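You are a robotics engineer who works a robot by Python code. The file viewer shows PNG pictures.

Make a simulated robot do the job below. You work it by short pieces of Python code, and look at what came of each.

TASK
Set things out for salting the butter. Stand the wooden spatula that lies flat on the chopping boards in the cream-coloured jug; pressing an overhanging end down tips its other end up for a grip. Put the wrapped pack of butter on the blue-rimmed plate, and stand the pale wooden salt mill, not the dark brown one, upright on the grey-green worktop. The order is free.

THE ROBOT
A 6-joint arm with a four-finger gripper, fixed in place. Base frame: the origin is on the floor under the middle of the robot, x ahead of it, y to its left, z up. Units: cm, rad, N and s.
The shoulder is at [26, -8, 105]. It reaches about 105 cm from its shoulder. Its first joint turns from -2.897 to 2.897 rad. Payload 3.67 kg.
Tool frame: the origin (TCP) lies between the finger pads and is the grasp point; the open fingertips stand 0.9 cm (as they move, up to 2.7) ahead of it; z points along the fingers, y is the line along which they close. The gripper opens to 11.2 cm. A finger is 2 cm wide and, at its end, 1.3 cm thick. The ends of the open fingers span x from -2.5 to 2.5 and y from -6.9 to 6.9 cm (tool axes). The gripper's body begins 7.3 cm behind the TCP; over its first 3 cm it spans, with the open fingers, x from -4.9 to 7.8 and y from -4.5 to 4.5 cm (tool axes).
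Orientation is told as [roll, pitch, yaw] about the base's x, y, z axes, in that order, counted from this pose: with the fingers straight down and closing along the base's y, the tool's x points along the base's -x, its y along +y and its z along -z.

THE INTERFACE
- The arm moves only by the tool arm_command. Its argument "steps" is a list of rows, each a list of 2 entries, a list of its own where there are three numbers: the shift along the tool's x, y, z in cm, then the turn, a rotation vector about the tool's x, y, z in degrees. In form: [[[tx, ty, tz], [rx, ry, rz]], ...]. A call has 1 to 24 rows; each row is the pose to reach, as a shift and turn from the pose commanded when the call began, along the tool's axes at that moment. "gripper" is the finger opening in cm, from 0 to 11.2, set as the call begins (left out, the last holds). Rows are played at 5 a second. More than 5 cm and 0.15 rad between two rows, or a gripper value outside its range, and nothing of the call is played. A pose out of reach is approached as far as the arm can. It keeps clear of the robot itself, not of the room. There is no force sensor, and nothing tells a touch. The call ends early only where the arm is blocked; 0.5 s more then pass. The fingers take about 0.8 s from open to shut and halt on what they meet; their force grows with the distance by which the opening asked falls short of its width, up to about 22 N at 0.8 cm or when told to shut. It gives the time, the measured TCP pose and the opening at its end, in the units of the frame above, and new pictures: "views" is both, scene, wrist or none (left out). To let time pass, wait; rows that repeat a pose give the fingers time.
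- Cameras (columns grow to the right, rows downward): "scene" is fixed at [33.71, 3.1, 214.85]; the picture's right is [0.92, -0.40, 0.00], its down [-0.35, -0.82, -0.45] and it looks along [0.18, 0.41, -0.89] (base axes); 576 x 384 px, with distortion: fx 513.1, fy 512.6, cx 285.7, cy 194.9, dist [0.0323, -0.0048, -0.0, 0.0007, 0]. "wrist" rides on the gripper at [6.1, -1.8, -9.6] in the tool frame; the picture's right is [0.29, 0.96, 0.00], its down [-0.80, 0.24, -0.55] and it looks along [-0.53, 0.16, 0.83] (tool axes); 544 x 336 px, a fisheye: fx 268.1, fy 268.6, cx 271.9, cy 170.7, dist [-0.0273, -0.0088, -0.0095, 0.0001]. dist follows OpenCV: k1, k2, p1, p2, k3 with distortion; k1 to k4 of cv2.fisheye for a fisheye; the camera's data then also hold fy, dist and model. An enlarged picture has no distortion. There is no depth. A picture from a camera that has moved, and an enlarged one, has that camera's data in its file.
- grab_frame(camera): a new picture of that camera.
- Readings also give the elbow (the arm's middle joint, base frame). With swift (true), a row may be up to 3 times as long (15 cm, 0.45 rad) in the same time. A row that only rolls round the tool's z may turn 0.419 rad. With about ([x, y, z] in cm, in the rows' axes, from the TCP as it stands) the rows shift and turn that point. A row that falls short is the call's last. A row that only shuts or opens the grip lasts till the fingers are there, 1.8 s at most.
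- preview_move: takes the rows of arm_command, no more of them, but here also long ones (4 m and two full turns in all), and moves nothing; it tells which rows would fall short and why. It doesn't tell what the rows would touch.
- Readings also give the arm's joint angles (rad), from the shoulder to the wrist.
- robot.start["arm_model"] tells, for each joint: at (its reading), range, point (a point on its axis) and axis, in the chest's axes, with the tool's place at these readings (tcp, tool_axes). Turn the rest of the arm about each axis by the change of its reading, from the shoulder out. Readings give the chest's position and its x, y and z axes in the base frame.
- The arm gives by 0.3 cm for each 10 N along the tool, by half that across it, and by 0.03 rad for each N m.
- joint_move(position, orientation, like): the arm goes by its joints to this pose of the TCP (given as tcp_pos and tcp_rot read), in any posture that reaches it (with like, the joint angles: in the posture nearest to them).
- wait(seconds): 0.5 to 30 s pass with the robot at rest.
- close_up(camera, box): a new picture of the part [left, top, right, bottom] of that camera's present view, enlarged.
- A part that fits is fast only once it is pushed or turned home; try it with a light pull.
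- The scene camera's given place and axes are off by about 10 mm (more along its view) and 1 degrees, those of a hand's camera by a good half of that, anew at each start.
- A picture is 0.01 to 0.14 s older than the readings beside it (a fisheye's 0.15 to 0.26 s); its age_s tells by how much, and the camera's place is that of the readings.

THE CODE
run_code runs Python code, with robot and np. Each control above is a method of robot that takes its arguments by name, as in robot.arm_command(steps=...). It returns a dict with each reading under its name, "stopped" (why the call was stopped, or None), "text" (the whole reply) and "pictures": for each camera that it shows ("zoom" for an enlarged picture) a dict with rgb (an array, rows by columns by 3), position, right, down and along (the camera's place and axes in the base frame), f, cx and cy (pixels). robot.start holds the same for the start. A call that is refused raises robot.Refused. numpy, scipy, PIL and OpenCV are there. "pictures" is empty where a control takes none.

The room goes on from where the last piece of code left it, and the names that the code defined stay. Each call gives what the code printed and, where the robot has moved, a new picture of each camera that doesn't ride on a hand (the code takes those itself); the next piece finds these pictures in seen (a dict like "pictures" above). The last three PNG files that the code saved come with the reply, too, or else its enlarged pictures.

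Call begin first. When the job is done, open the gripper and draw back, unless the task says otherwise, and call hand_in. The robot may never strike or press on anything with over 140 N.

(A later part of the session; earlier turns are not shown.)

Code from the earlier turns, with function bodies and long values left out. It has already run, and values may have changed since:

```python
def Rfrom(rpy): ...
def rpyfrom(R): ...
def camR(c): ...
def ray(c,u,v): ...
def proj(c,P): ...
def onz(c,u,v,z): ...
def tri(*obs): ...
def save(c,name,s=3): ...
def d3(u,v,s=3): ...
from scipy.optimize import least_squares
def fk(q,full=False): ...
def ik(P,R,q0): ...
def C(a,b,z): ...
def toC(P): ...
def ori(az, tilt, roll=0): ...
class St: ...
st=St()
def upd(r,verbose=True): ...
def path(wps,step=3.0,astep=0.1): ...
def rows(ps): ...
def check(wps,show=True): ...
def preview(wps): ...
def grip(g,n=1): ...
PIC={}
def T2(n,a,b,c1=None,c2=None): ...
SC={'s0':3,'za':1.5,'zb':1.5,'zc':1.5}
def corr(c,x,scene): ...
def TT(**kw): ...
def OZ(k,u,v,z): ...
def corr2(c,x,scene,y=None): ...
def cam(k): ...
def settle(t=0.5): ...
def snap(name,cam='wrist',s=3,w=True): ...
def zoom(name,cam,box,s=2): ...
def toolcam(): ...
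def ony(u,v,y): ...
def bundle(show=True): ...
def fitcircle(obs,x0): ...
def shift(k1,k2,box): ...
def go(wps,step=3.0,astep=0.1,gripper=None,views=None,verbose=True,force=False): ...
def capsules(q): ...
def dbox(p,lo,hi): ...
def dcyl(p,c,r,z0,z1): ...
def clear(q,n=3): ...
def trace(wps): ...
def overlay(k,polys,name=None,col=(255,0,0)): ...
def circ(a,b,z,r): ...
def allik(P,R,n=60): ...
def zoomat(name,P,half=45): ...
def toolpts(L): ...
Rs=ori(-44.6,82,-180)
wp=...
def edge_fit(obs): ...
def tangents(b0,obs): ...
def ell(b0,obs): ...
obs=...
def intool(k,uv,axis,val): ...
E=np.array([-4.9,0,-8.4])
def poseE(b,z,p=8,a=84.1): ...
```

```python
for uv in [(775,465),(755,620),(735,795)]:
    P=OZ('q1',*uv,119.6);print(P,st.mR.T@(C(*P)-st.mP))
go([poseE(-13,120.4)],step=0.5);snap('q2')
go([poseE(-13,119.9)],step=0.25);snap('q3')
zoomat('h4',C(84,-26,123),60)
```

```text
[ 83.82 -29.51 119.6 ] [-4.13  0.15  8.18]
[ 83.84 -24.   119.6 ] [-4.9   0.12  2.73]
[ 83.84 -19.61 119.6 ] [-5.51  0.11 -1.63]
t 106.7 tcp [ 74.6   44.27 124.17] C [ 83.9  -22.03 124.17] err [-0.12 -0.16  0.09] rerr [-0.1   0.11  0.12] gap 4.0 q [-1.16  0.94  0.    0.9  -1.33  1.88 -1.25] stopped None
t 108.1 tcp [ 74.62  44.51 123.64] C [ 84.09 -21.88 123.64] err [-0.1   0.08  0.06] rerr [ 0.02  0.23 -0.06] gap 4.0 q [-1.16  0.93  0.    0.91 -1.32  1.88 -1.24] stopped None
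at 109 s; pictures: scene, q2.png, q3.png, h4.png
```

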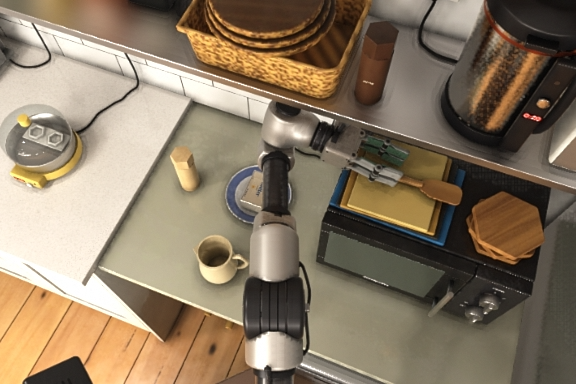

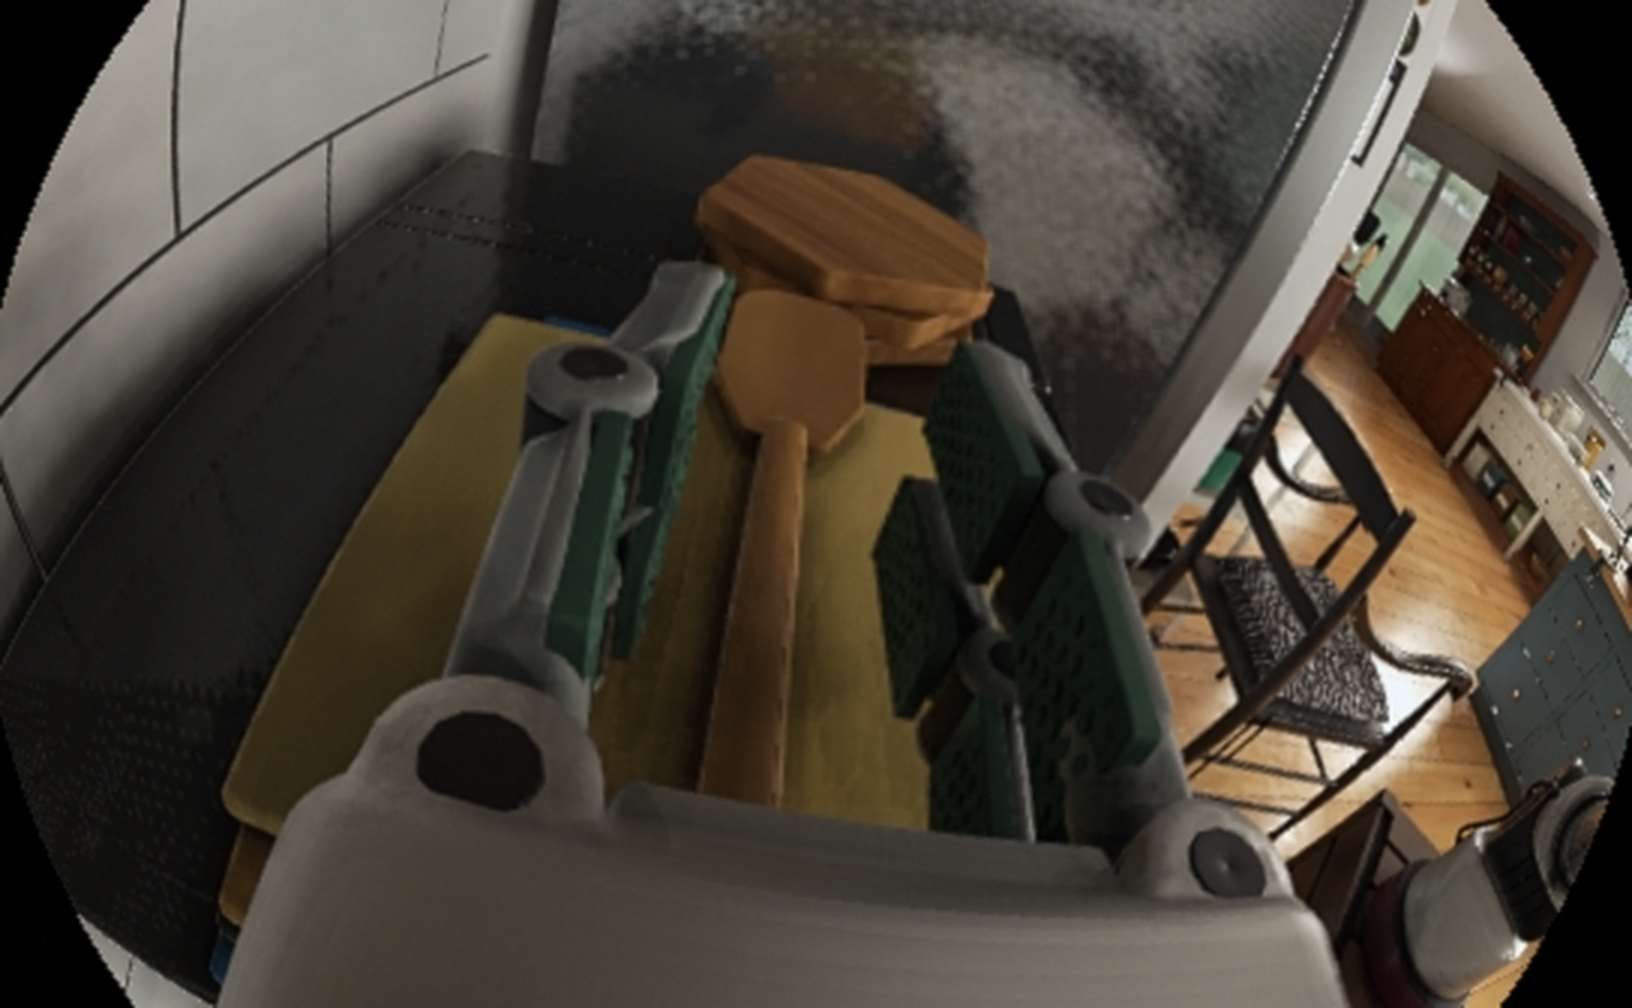

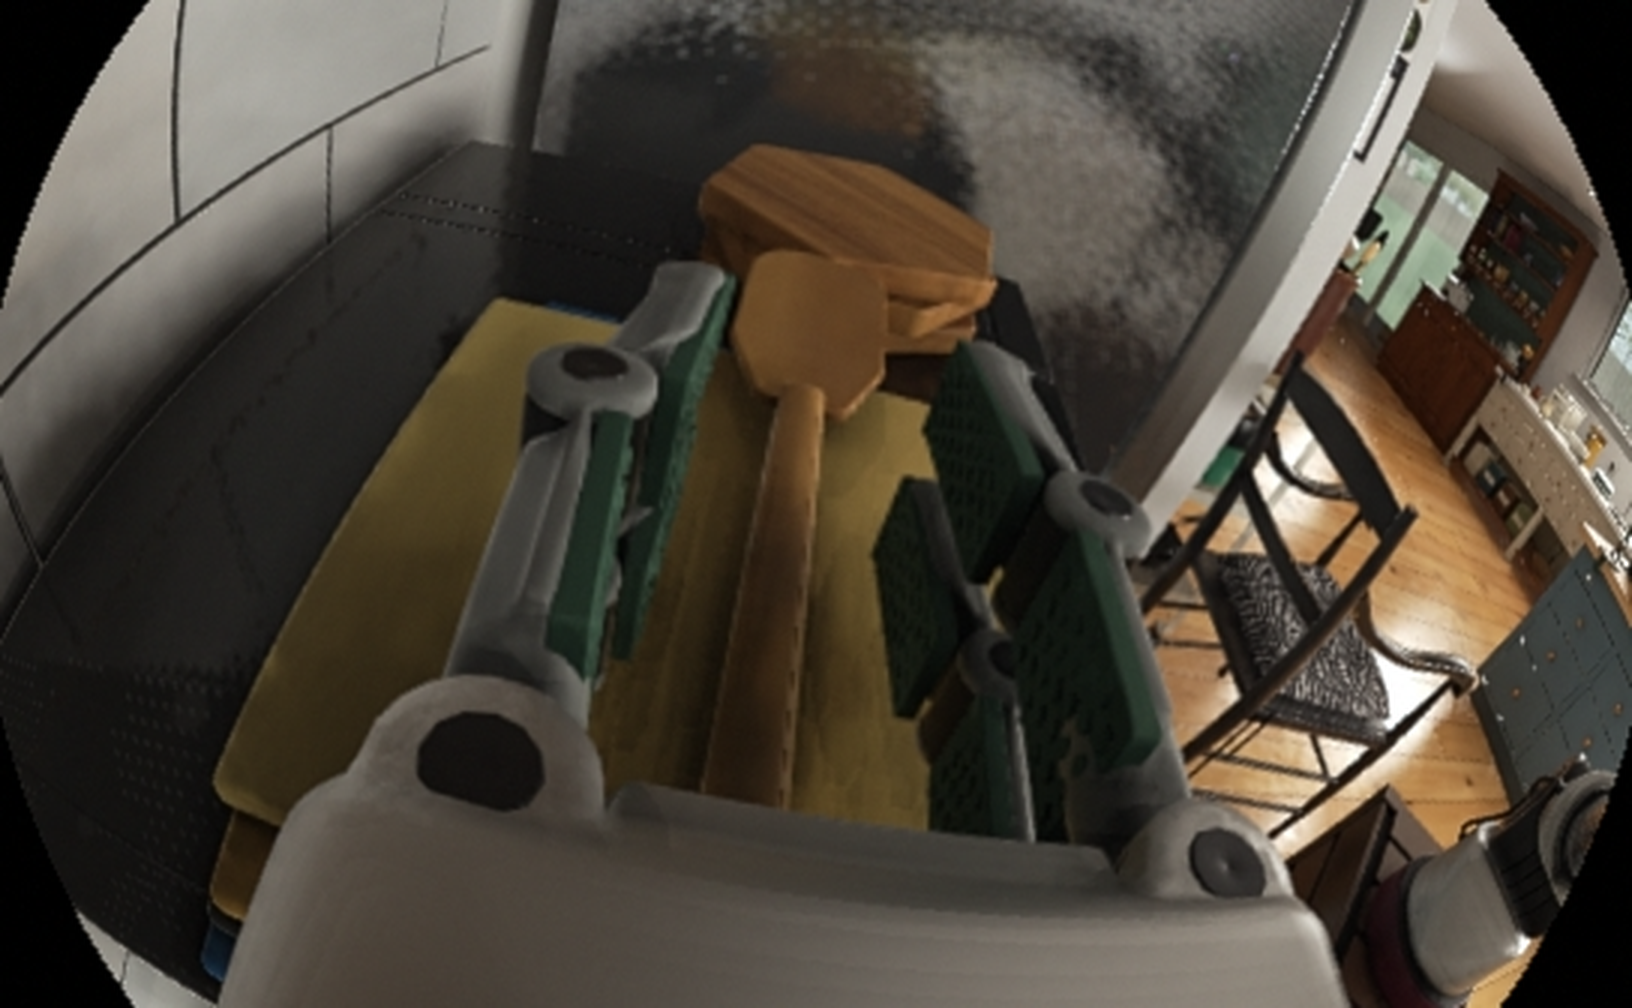

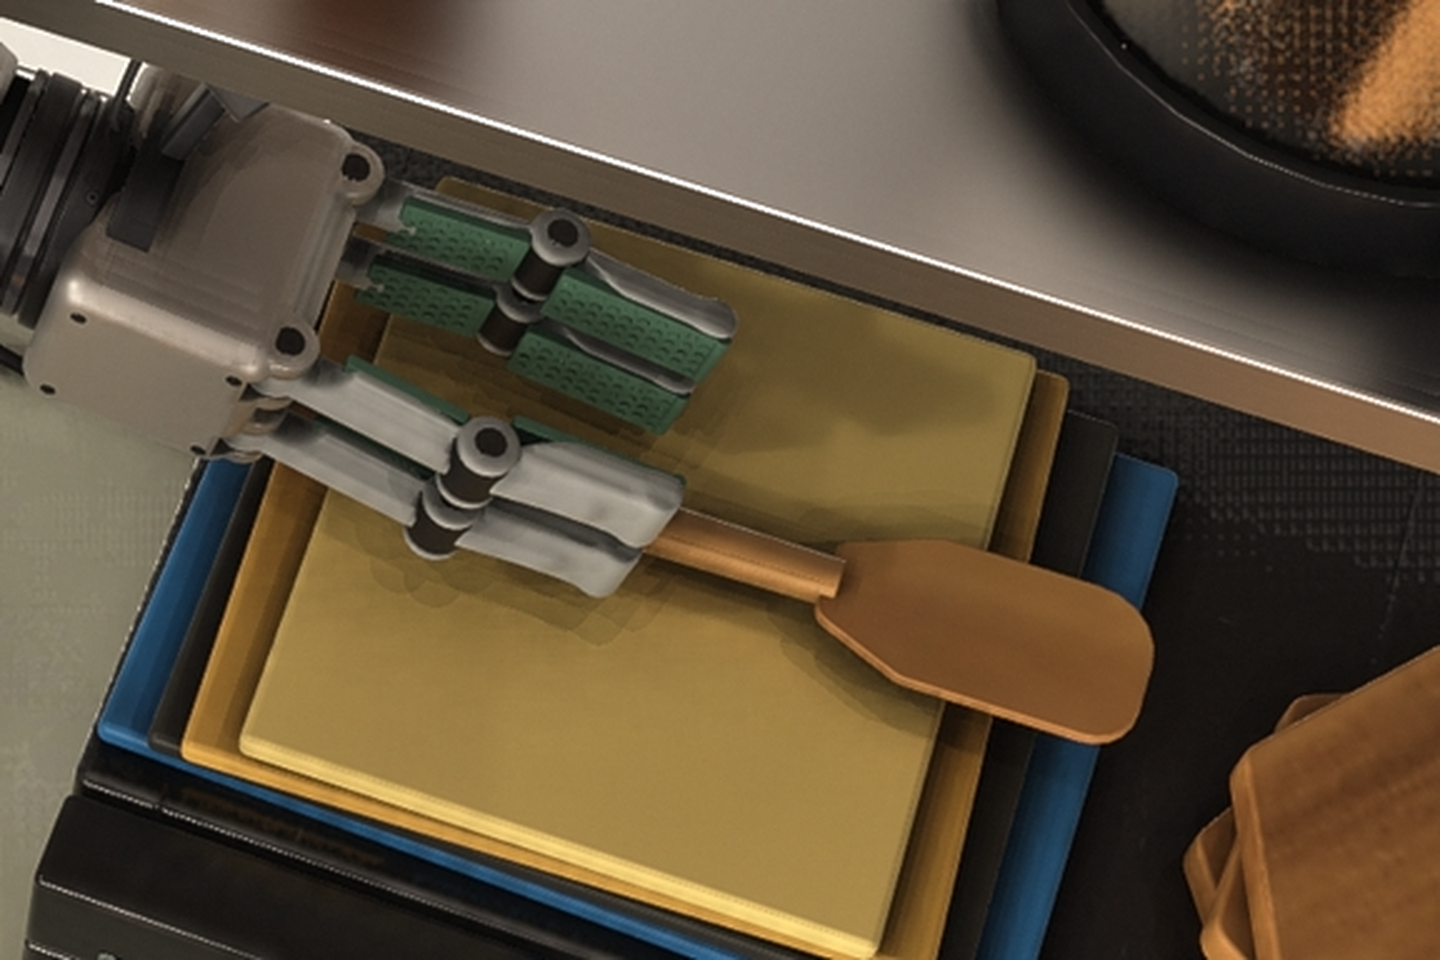

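```python
print('neck',TT(q3=(801,388),h4=(841,577)))
grip(3.2)
go([poseE(-12.85,119.3,a=84.0)],step=0.15);snap('q4')
zoomat('h5',C(84,-26,123),60)
```

```text
neck (array([ 83.81, -29.64, 120.7 ]), array([0.01, 0.01]))
t 109.4 tcp [ 74.62  44.48 123.68] C [ 84.07 -21.9  123.68] err [-0.1   0.05  0.1 ] rerr [ 0.06  0.27 -0.06] gap 3.2 q [-1.16  0.93  0.    0.91 -1.32  1.88 -1.24] stopped None
t 110.8 tcp [ 74.42  44.35 122.93] C [ 83.83 -21.85 122.93] err [-0.12 -0.12 -0.05] rerr [ 0.02  0.23 -0.06] gap 3.2 q [-1.16  0.93  0.    0.93 -1.32  1.88 -1.22] stopped None
at 111 s; pictures: scene, q4.png, h5.png
```

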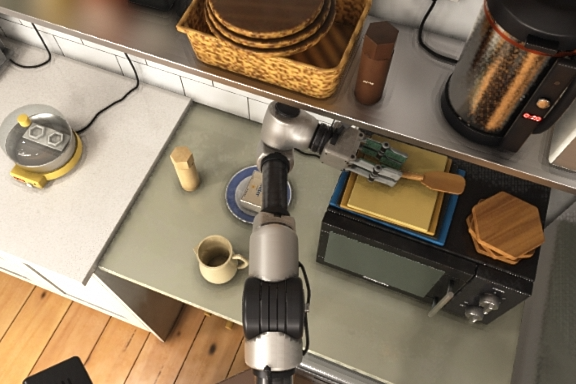

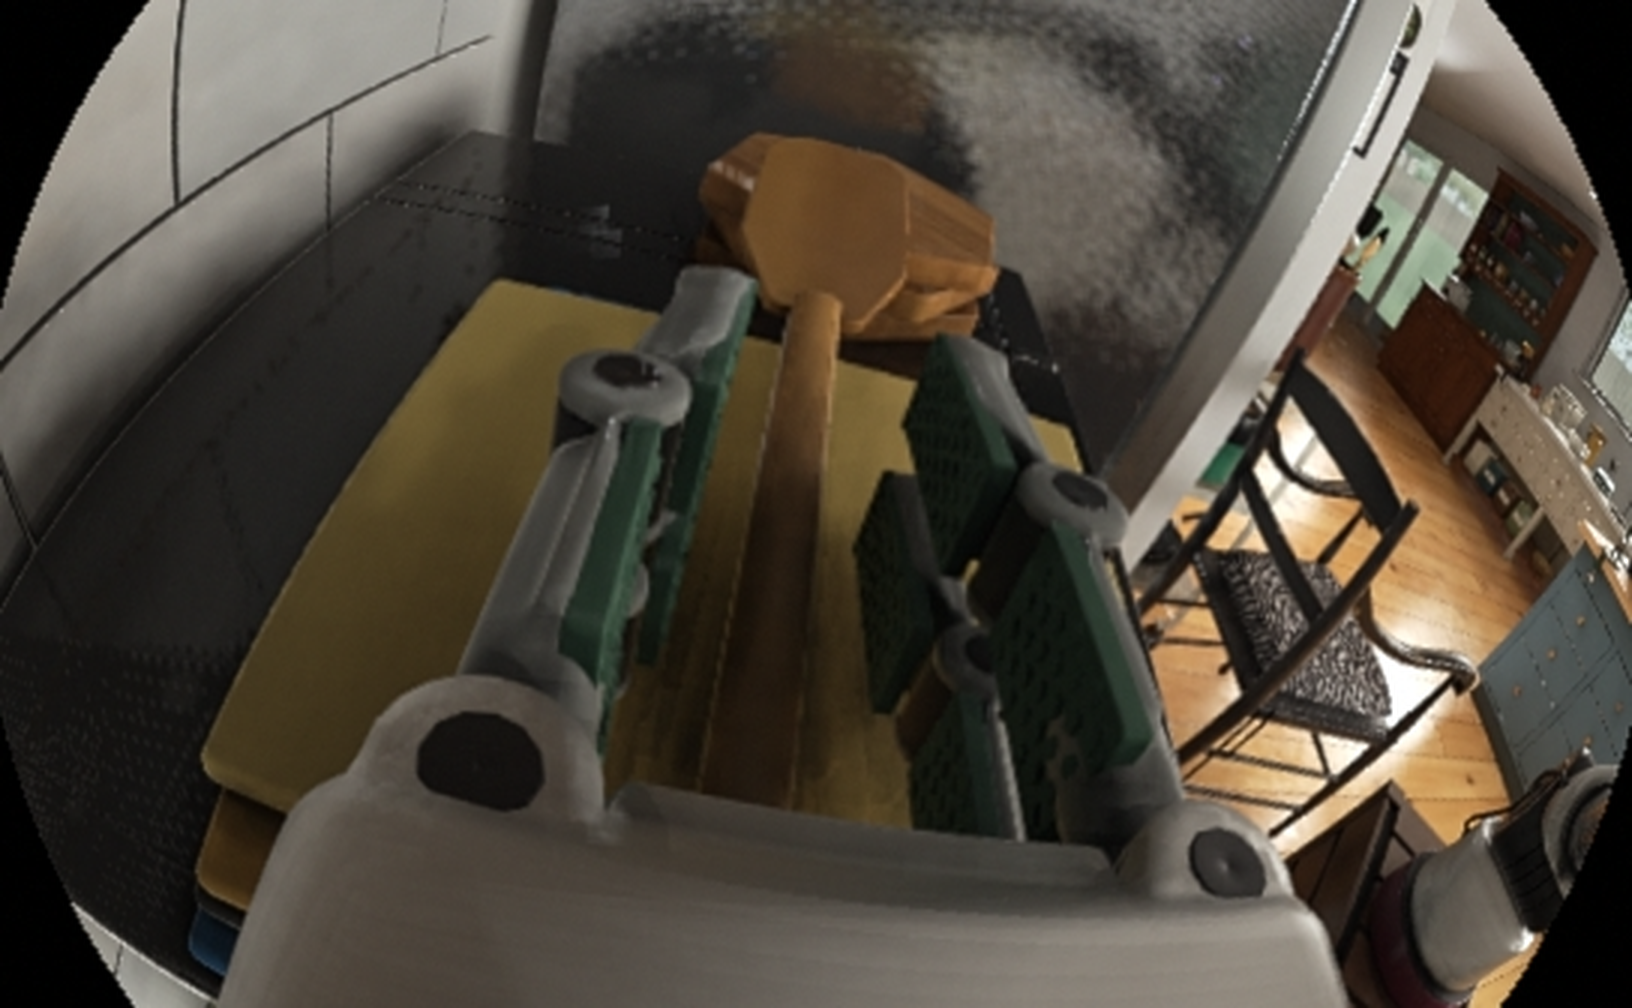

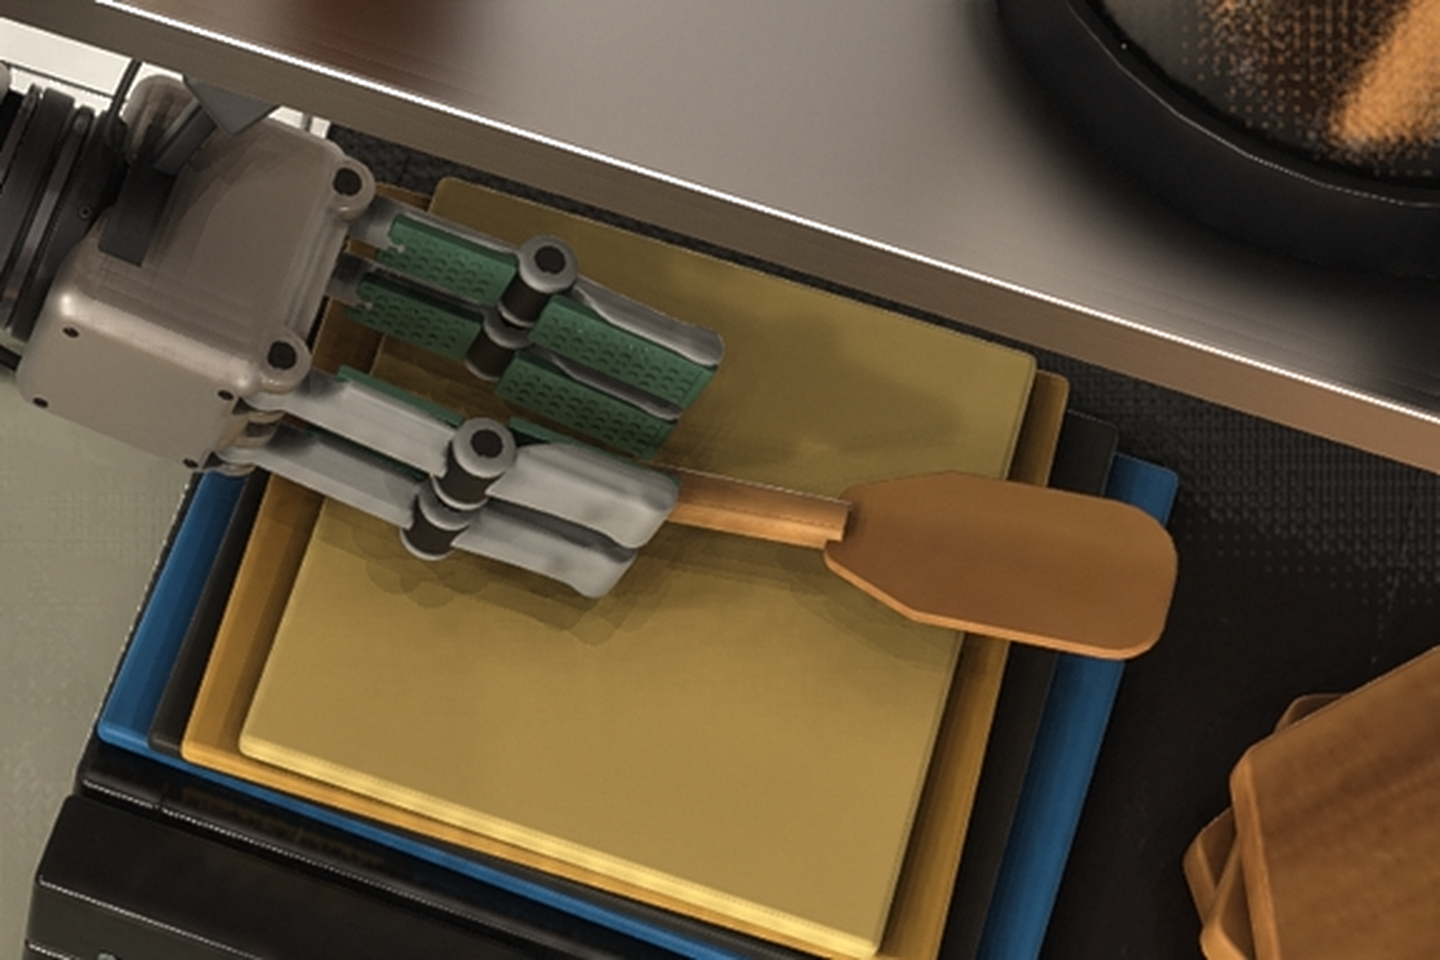

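```python
def rodinfo(n):
    P=C(*n);t=st.mR.T@(P-st.mP);print('neck',n,'theta',np.degrees(np.arctan2(n[2]-119.9,-16.3-n[1])),'tool',t,'alpha',np.degrees(np.arctan2(t[0]+4.9,t[2]+8.4)))
rodinfo(TT(q4=(818,295),h5=(845,520))[0])
go([poseE(-12.72,118.72,p=7.5,a=84.0)],step=0.12);snap('q5')
zoomat('h6',C(84,-26,123),60)
print('fingertip low corner z',(st.mP+st.mR@[-2.5,0,2.7])[2])
```

```text
neck [ 84.08 -29.13 123.01] theta 13.616073942058582 tool [ 1.09 -0.25  7.2 ] alpha 21.01889337847278
t 112.6 tcp [ 74.23  44.57 122.46] C [ 83.86 -21.56 122.46] err [-0.19 -0.01 -0.02] rerr [ 0.17  0.07 -0.01] gap 3.2 q [-1.16  0.93  0.    0.94 -1.32  1.88 -1.2 ] stopped None
fingertip low corner z 119.63687200765038
at 113 s; pictures: scene, q5.png, h6.png
```

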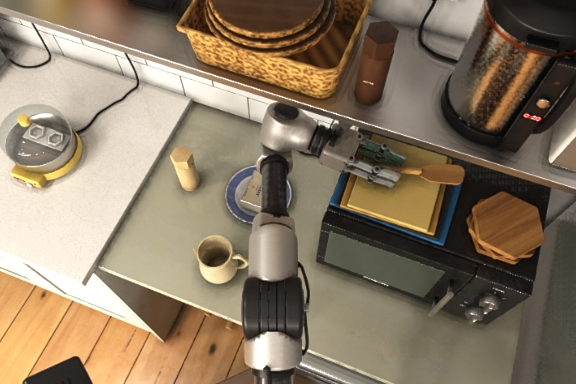

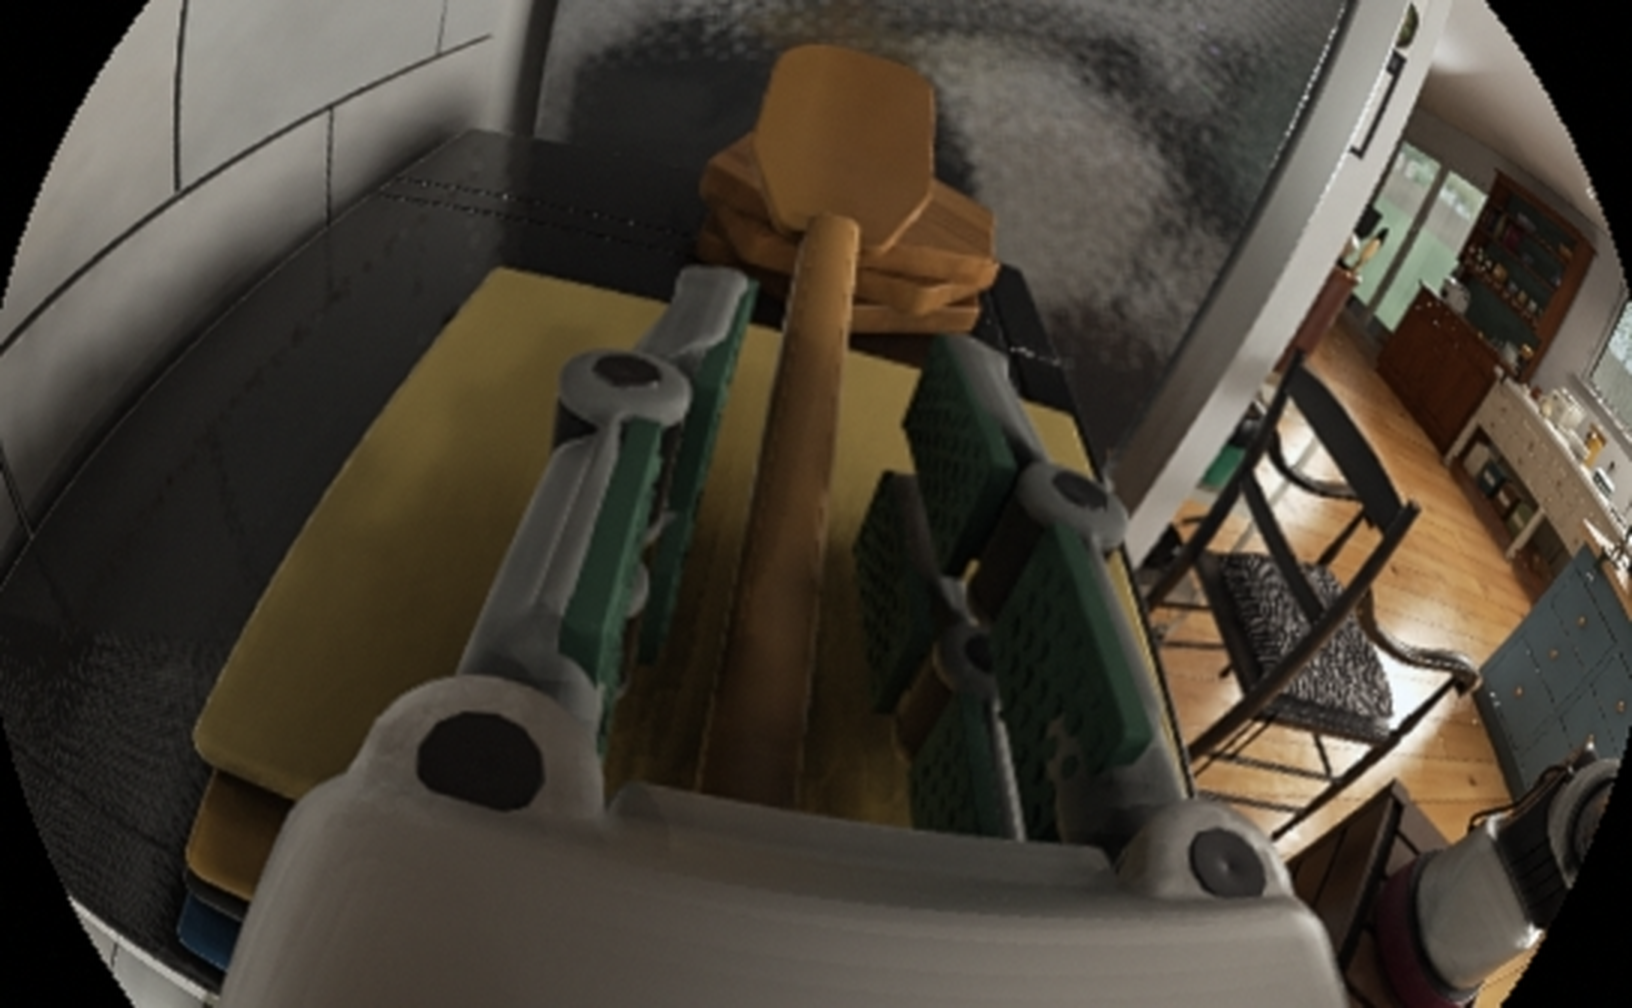

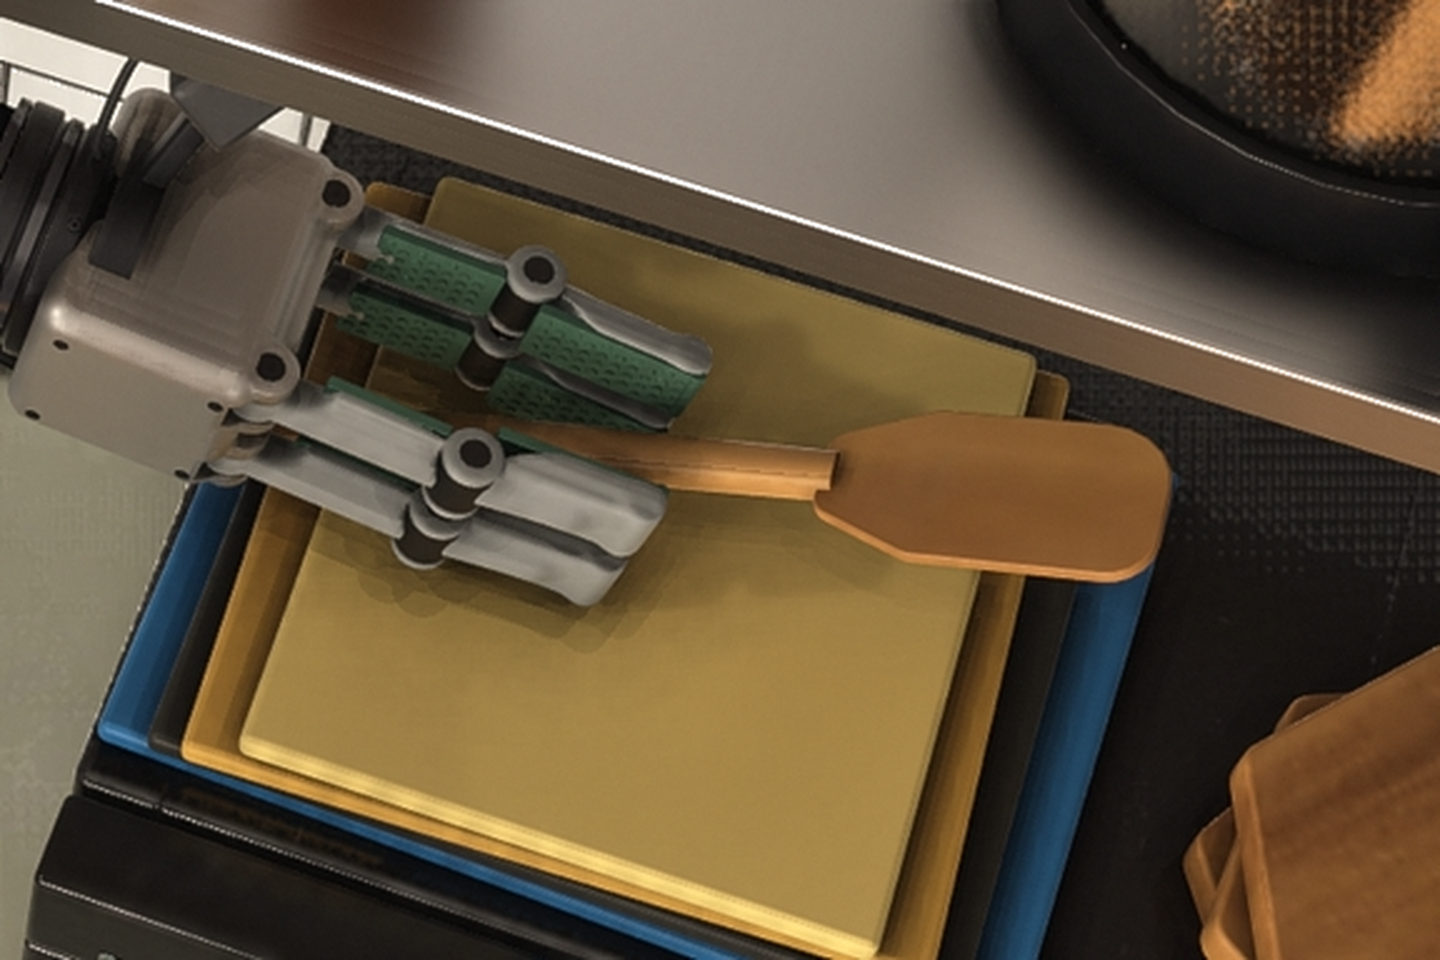

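```python
rodinfo(TT(q5=(834,217),h6=(835,469))[0])
go([poseE(-12.72,118.52,p=7.5,a=84.03)],step=0.1)
grip(2.1);snap('q6')
grip(0.6,4);snap('q7')
zoomat('h7',C(84,-26,123),60)
```

```text
neck [ 84.3  -28.37 124.8 ] theta 22.08459793915934 tool [ 3.2  -0.43  6.45] alpha 28.62039304480296
t 113.9 tcp [ 74.34  44.42 122.22] C [ 83.83 -21.74 122.22] err [-0.1  -0.18 -0.06] rerr [ 0.08 -0.01  0.16] gap 3.2 q [-1.16  0.94  0.    0.94 -1.32  1.88 -1.2 ] stopped None
t 114.7 tcp [ 74.37  44.62 122.25] C [ 83.99 -21.62 122.25] err [-0.07  0.02 -0.03] rerr [ 0.18  0.22 -0.01] gap 2.14 q [-1.16  0.93  0.    0.95 -1.32  1.87 -1.2 ] stopped None
t 116.6 tcp [ 74.39  44.67 122.27] C [ 84.04 -21.6  122.27] err [-0.05  0.07 -0.01] rerr [ 0.09  0.07 -0.07] gap 1.25 q [-1.16  0.94  0.    0.94 -1.32  1.88 -1.2 ] stopped None
at 117 s; pictures: scene, q6.png, q7.png, h7.png
```

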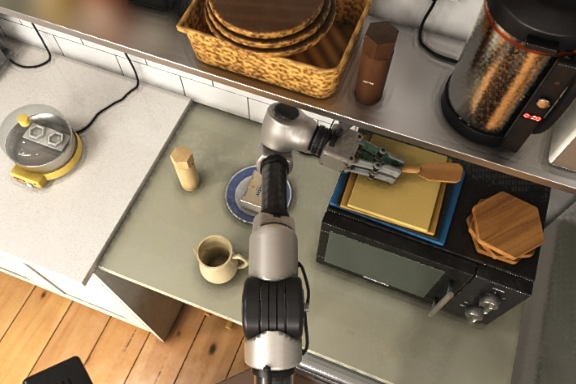

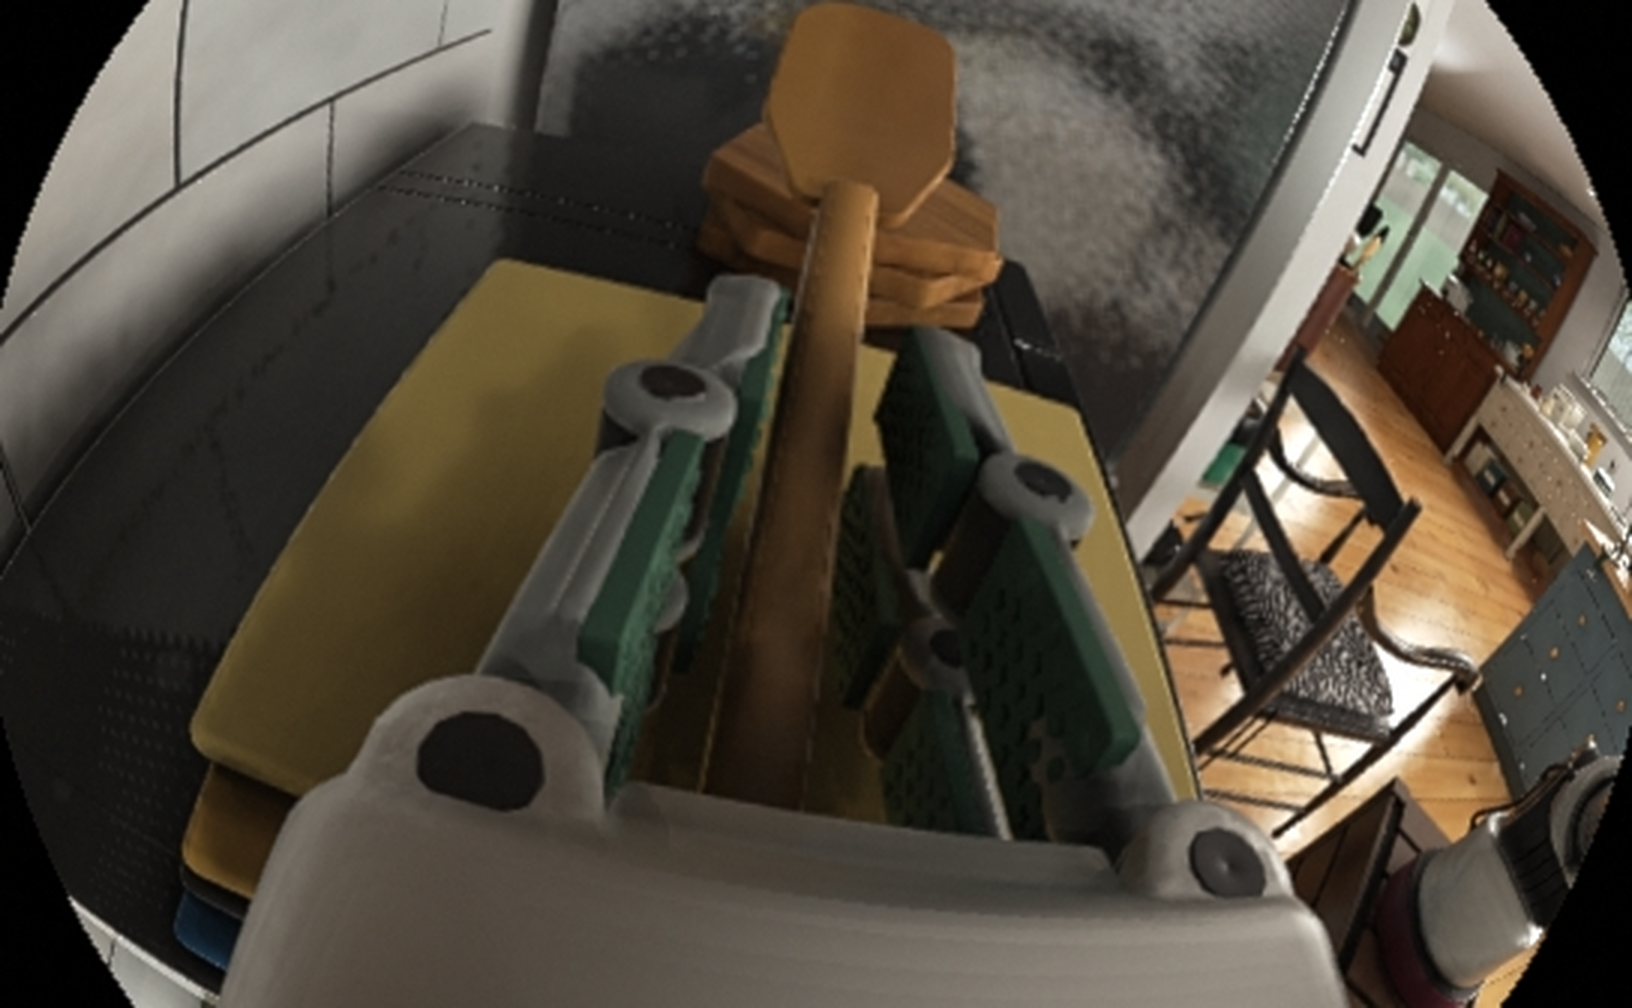

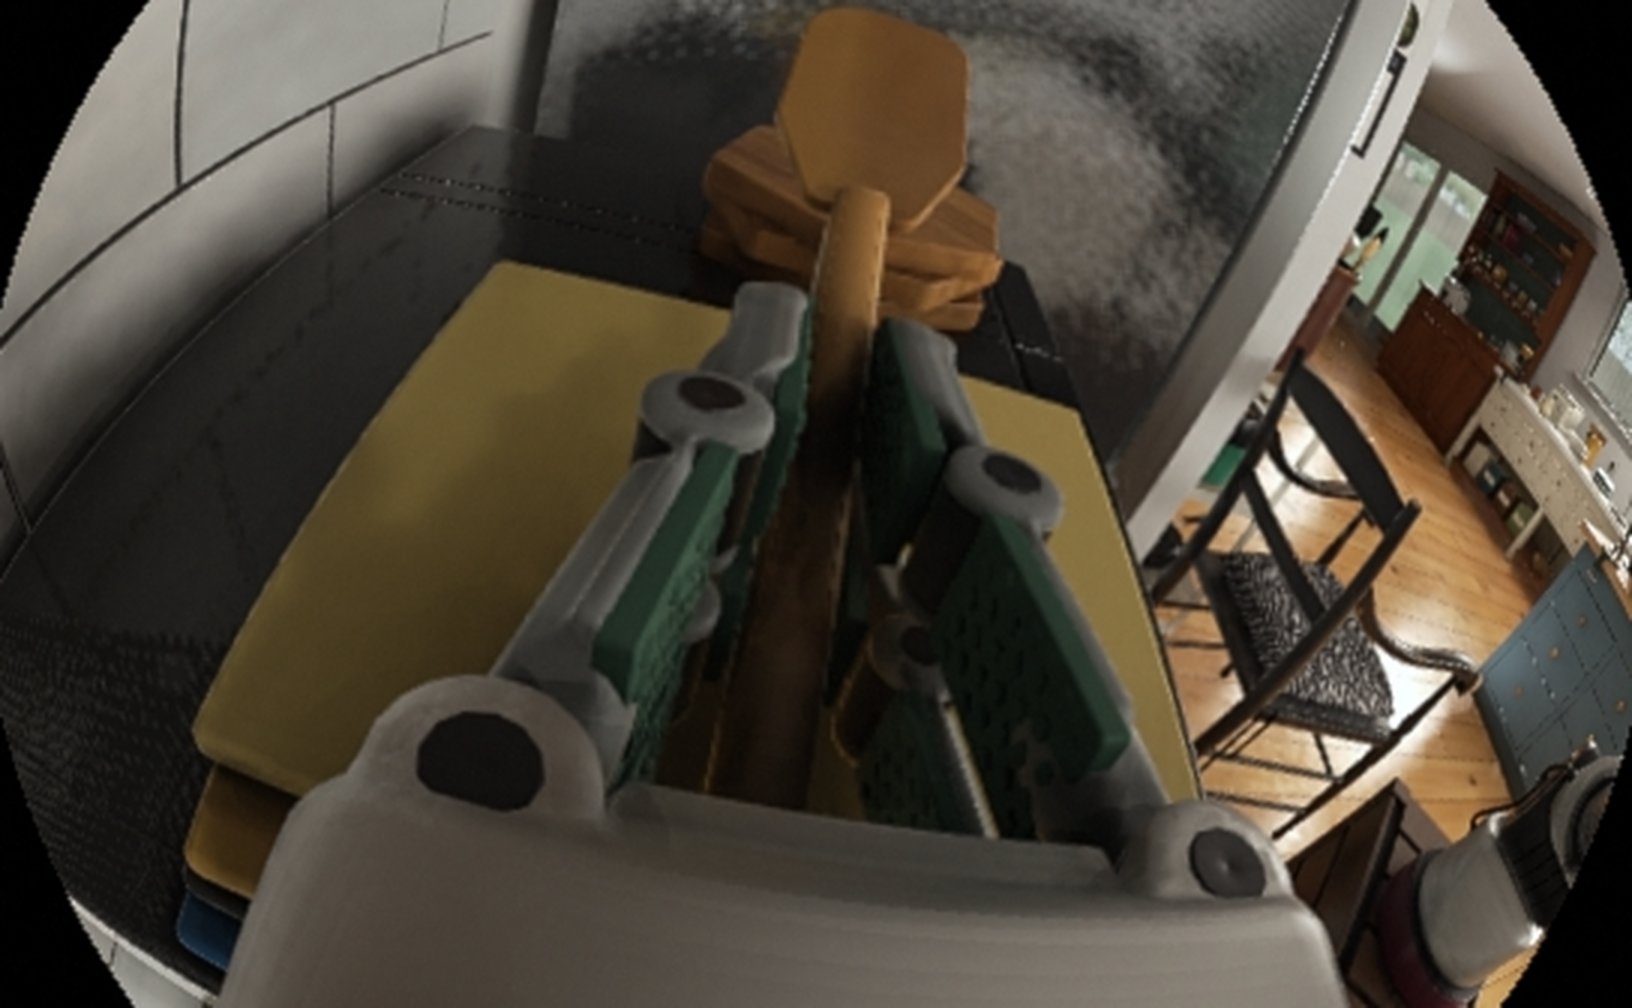

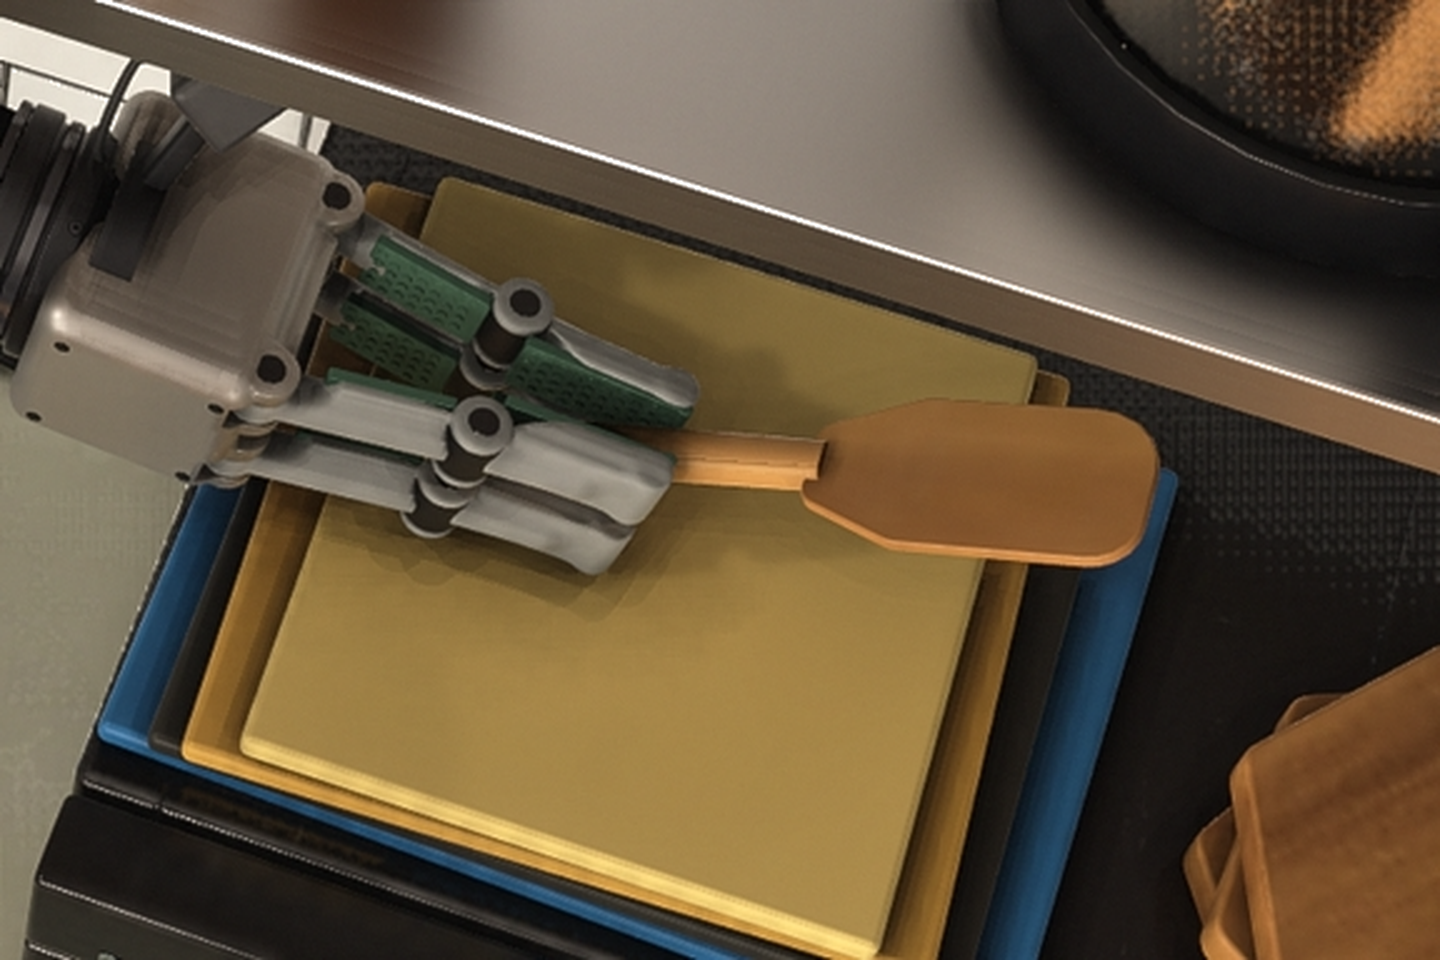

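```python
rodinfo(TT(q7=(863,189),h7=(823,459))[0])
t=TT(q7=(905,18),h7=(1160,485));print(t,st.mR.T@(C(*t[0])-st.mP))
P0_,Rg=st.P.copy(),st.R.copy()
go([(P0_+C(0,0,2.2),Rg)],step=0.6);snap('q8');print(shift('q7','q8',(800,30,950,230)))
wp=[(P0_+C(-12,1,2.4),Rg),(P0_+C(-20,3,8),Rg)]
trace(wp);go(wp,step=2);snap('q9');print(shift('q7','q9',(800,30,950,230)))
```

```text
neck [ 84.02 -27.97 125.51] theta 25.699787468728907 tool [4.05 0.01 5.86] alpha 32.118572859912376
(array([ 83.86, -35.45, 128.74]), array([0.2, 0.2])) [ 8.25  0.18 12.84]
t 118.3 tcp [ 74.37  44.46 124.45] C [ 83.88 -21.74 124.45] err [-0.07 -0.14 -0.03] rerr [ 0.19  0.13 -0.13] gap 1.25 q [-1.16  0.94  0.    0.89 -1.34  1.89 -1.25] stopped None
(array([-0.35,  0.05]), 0.88)
[ 72.03 -20.69 124.68] e 0.0 j 0.14 q [-1.25  0.61  0.    1.49 -1.21  1.89 -0.96] (0.8, 'cam', 'shelf') [(2.1, 'body', 'boards'), (2.9, 'hand', 'boards')]
[ 64.03 -18.69 130.28] e 0.0 j 0.05 q [-1.35  0.42  0.    1.64 -1.16  1.98 -0.95] (4.3, 'body', 'boards') [(11.2, 'wl', 'shelf'), (11.4, 'body', 'boards')]
t 121.7 tcp [ 58.1   32.3  130.19] C [ 63.79 -18.69 130.19] err [-0.16 -0.17 -0.09] rerr [-0.08  0.15  0.06] gap 1.25 q [-1.35  0.41  0.    1.66 -1.16  1.98 -0.95] stopped None
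(array([-0.35,  0.25]), 0.91)
at 122 s; pictures: scene, q8.png, q9.png
```

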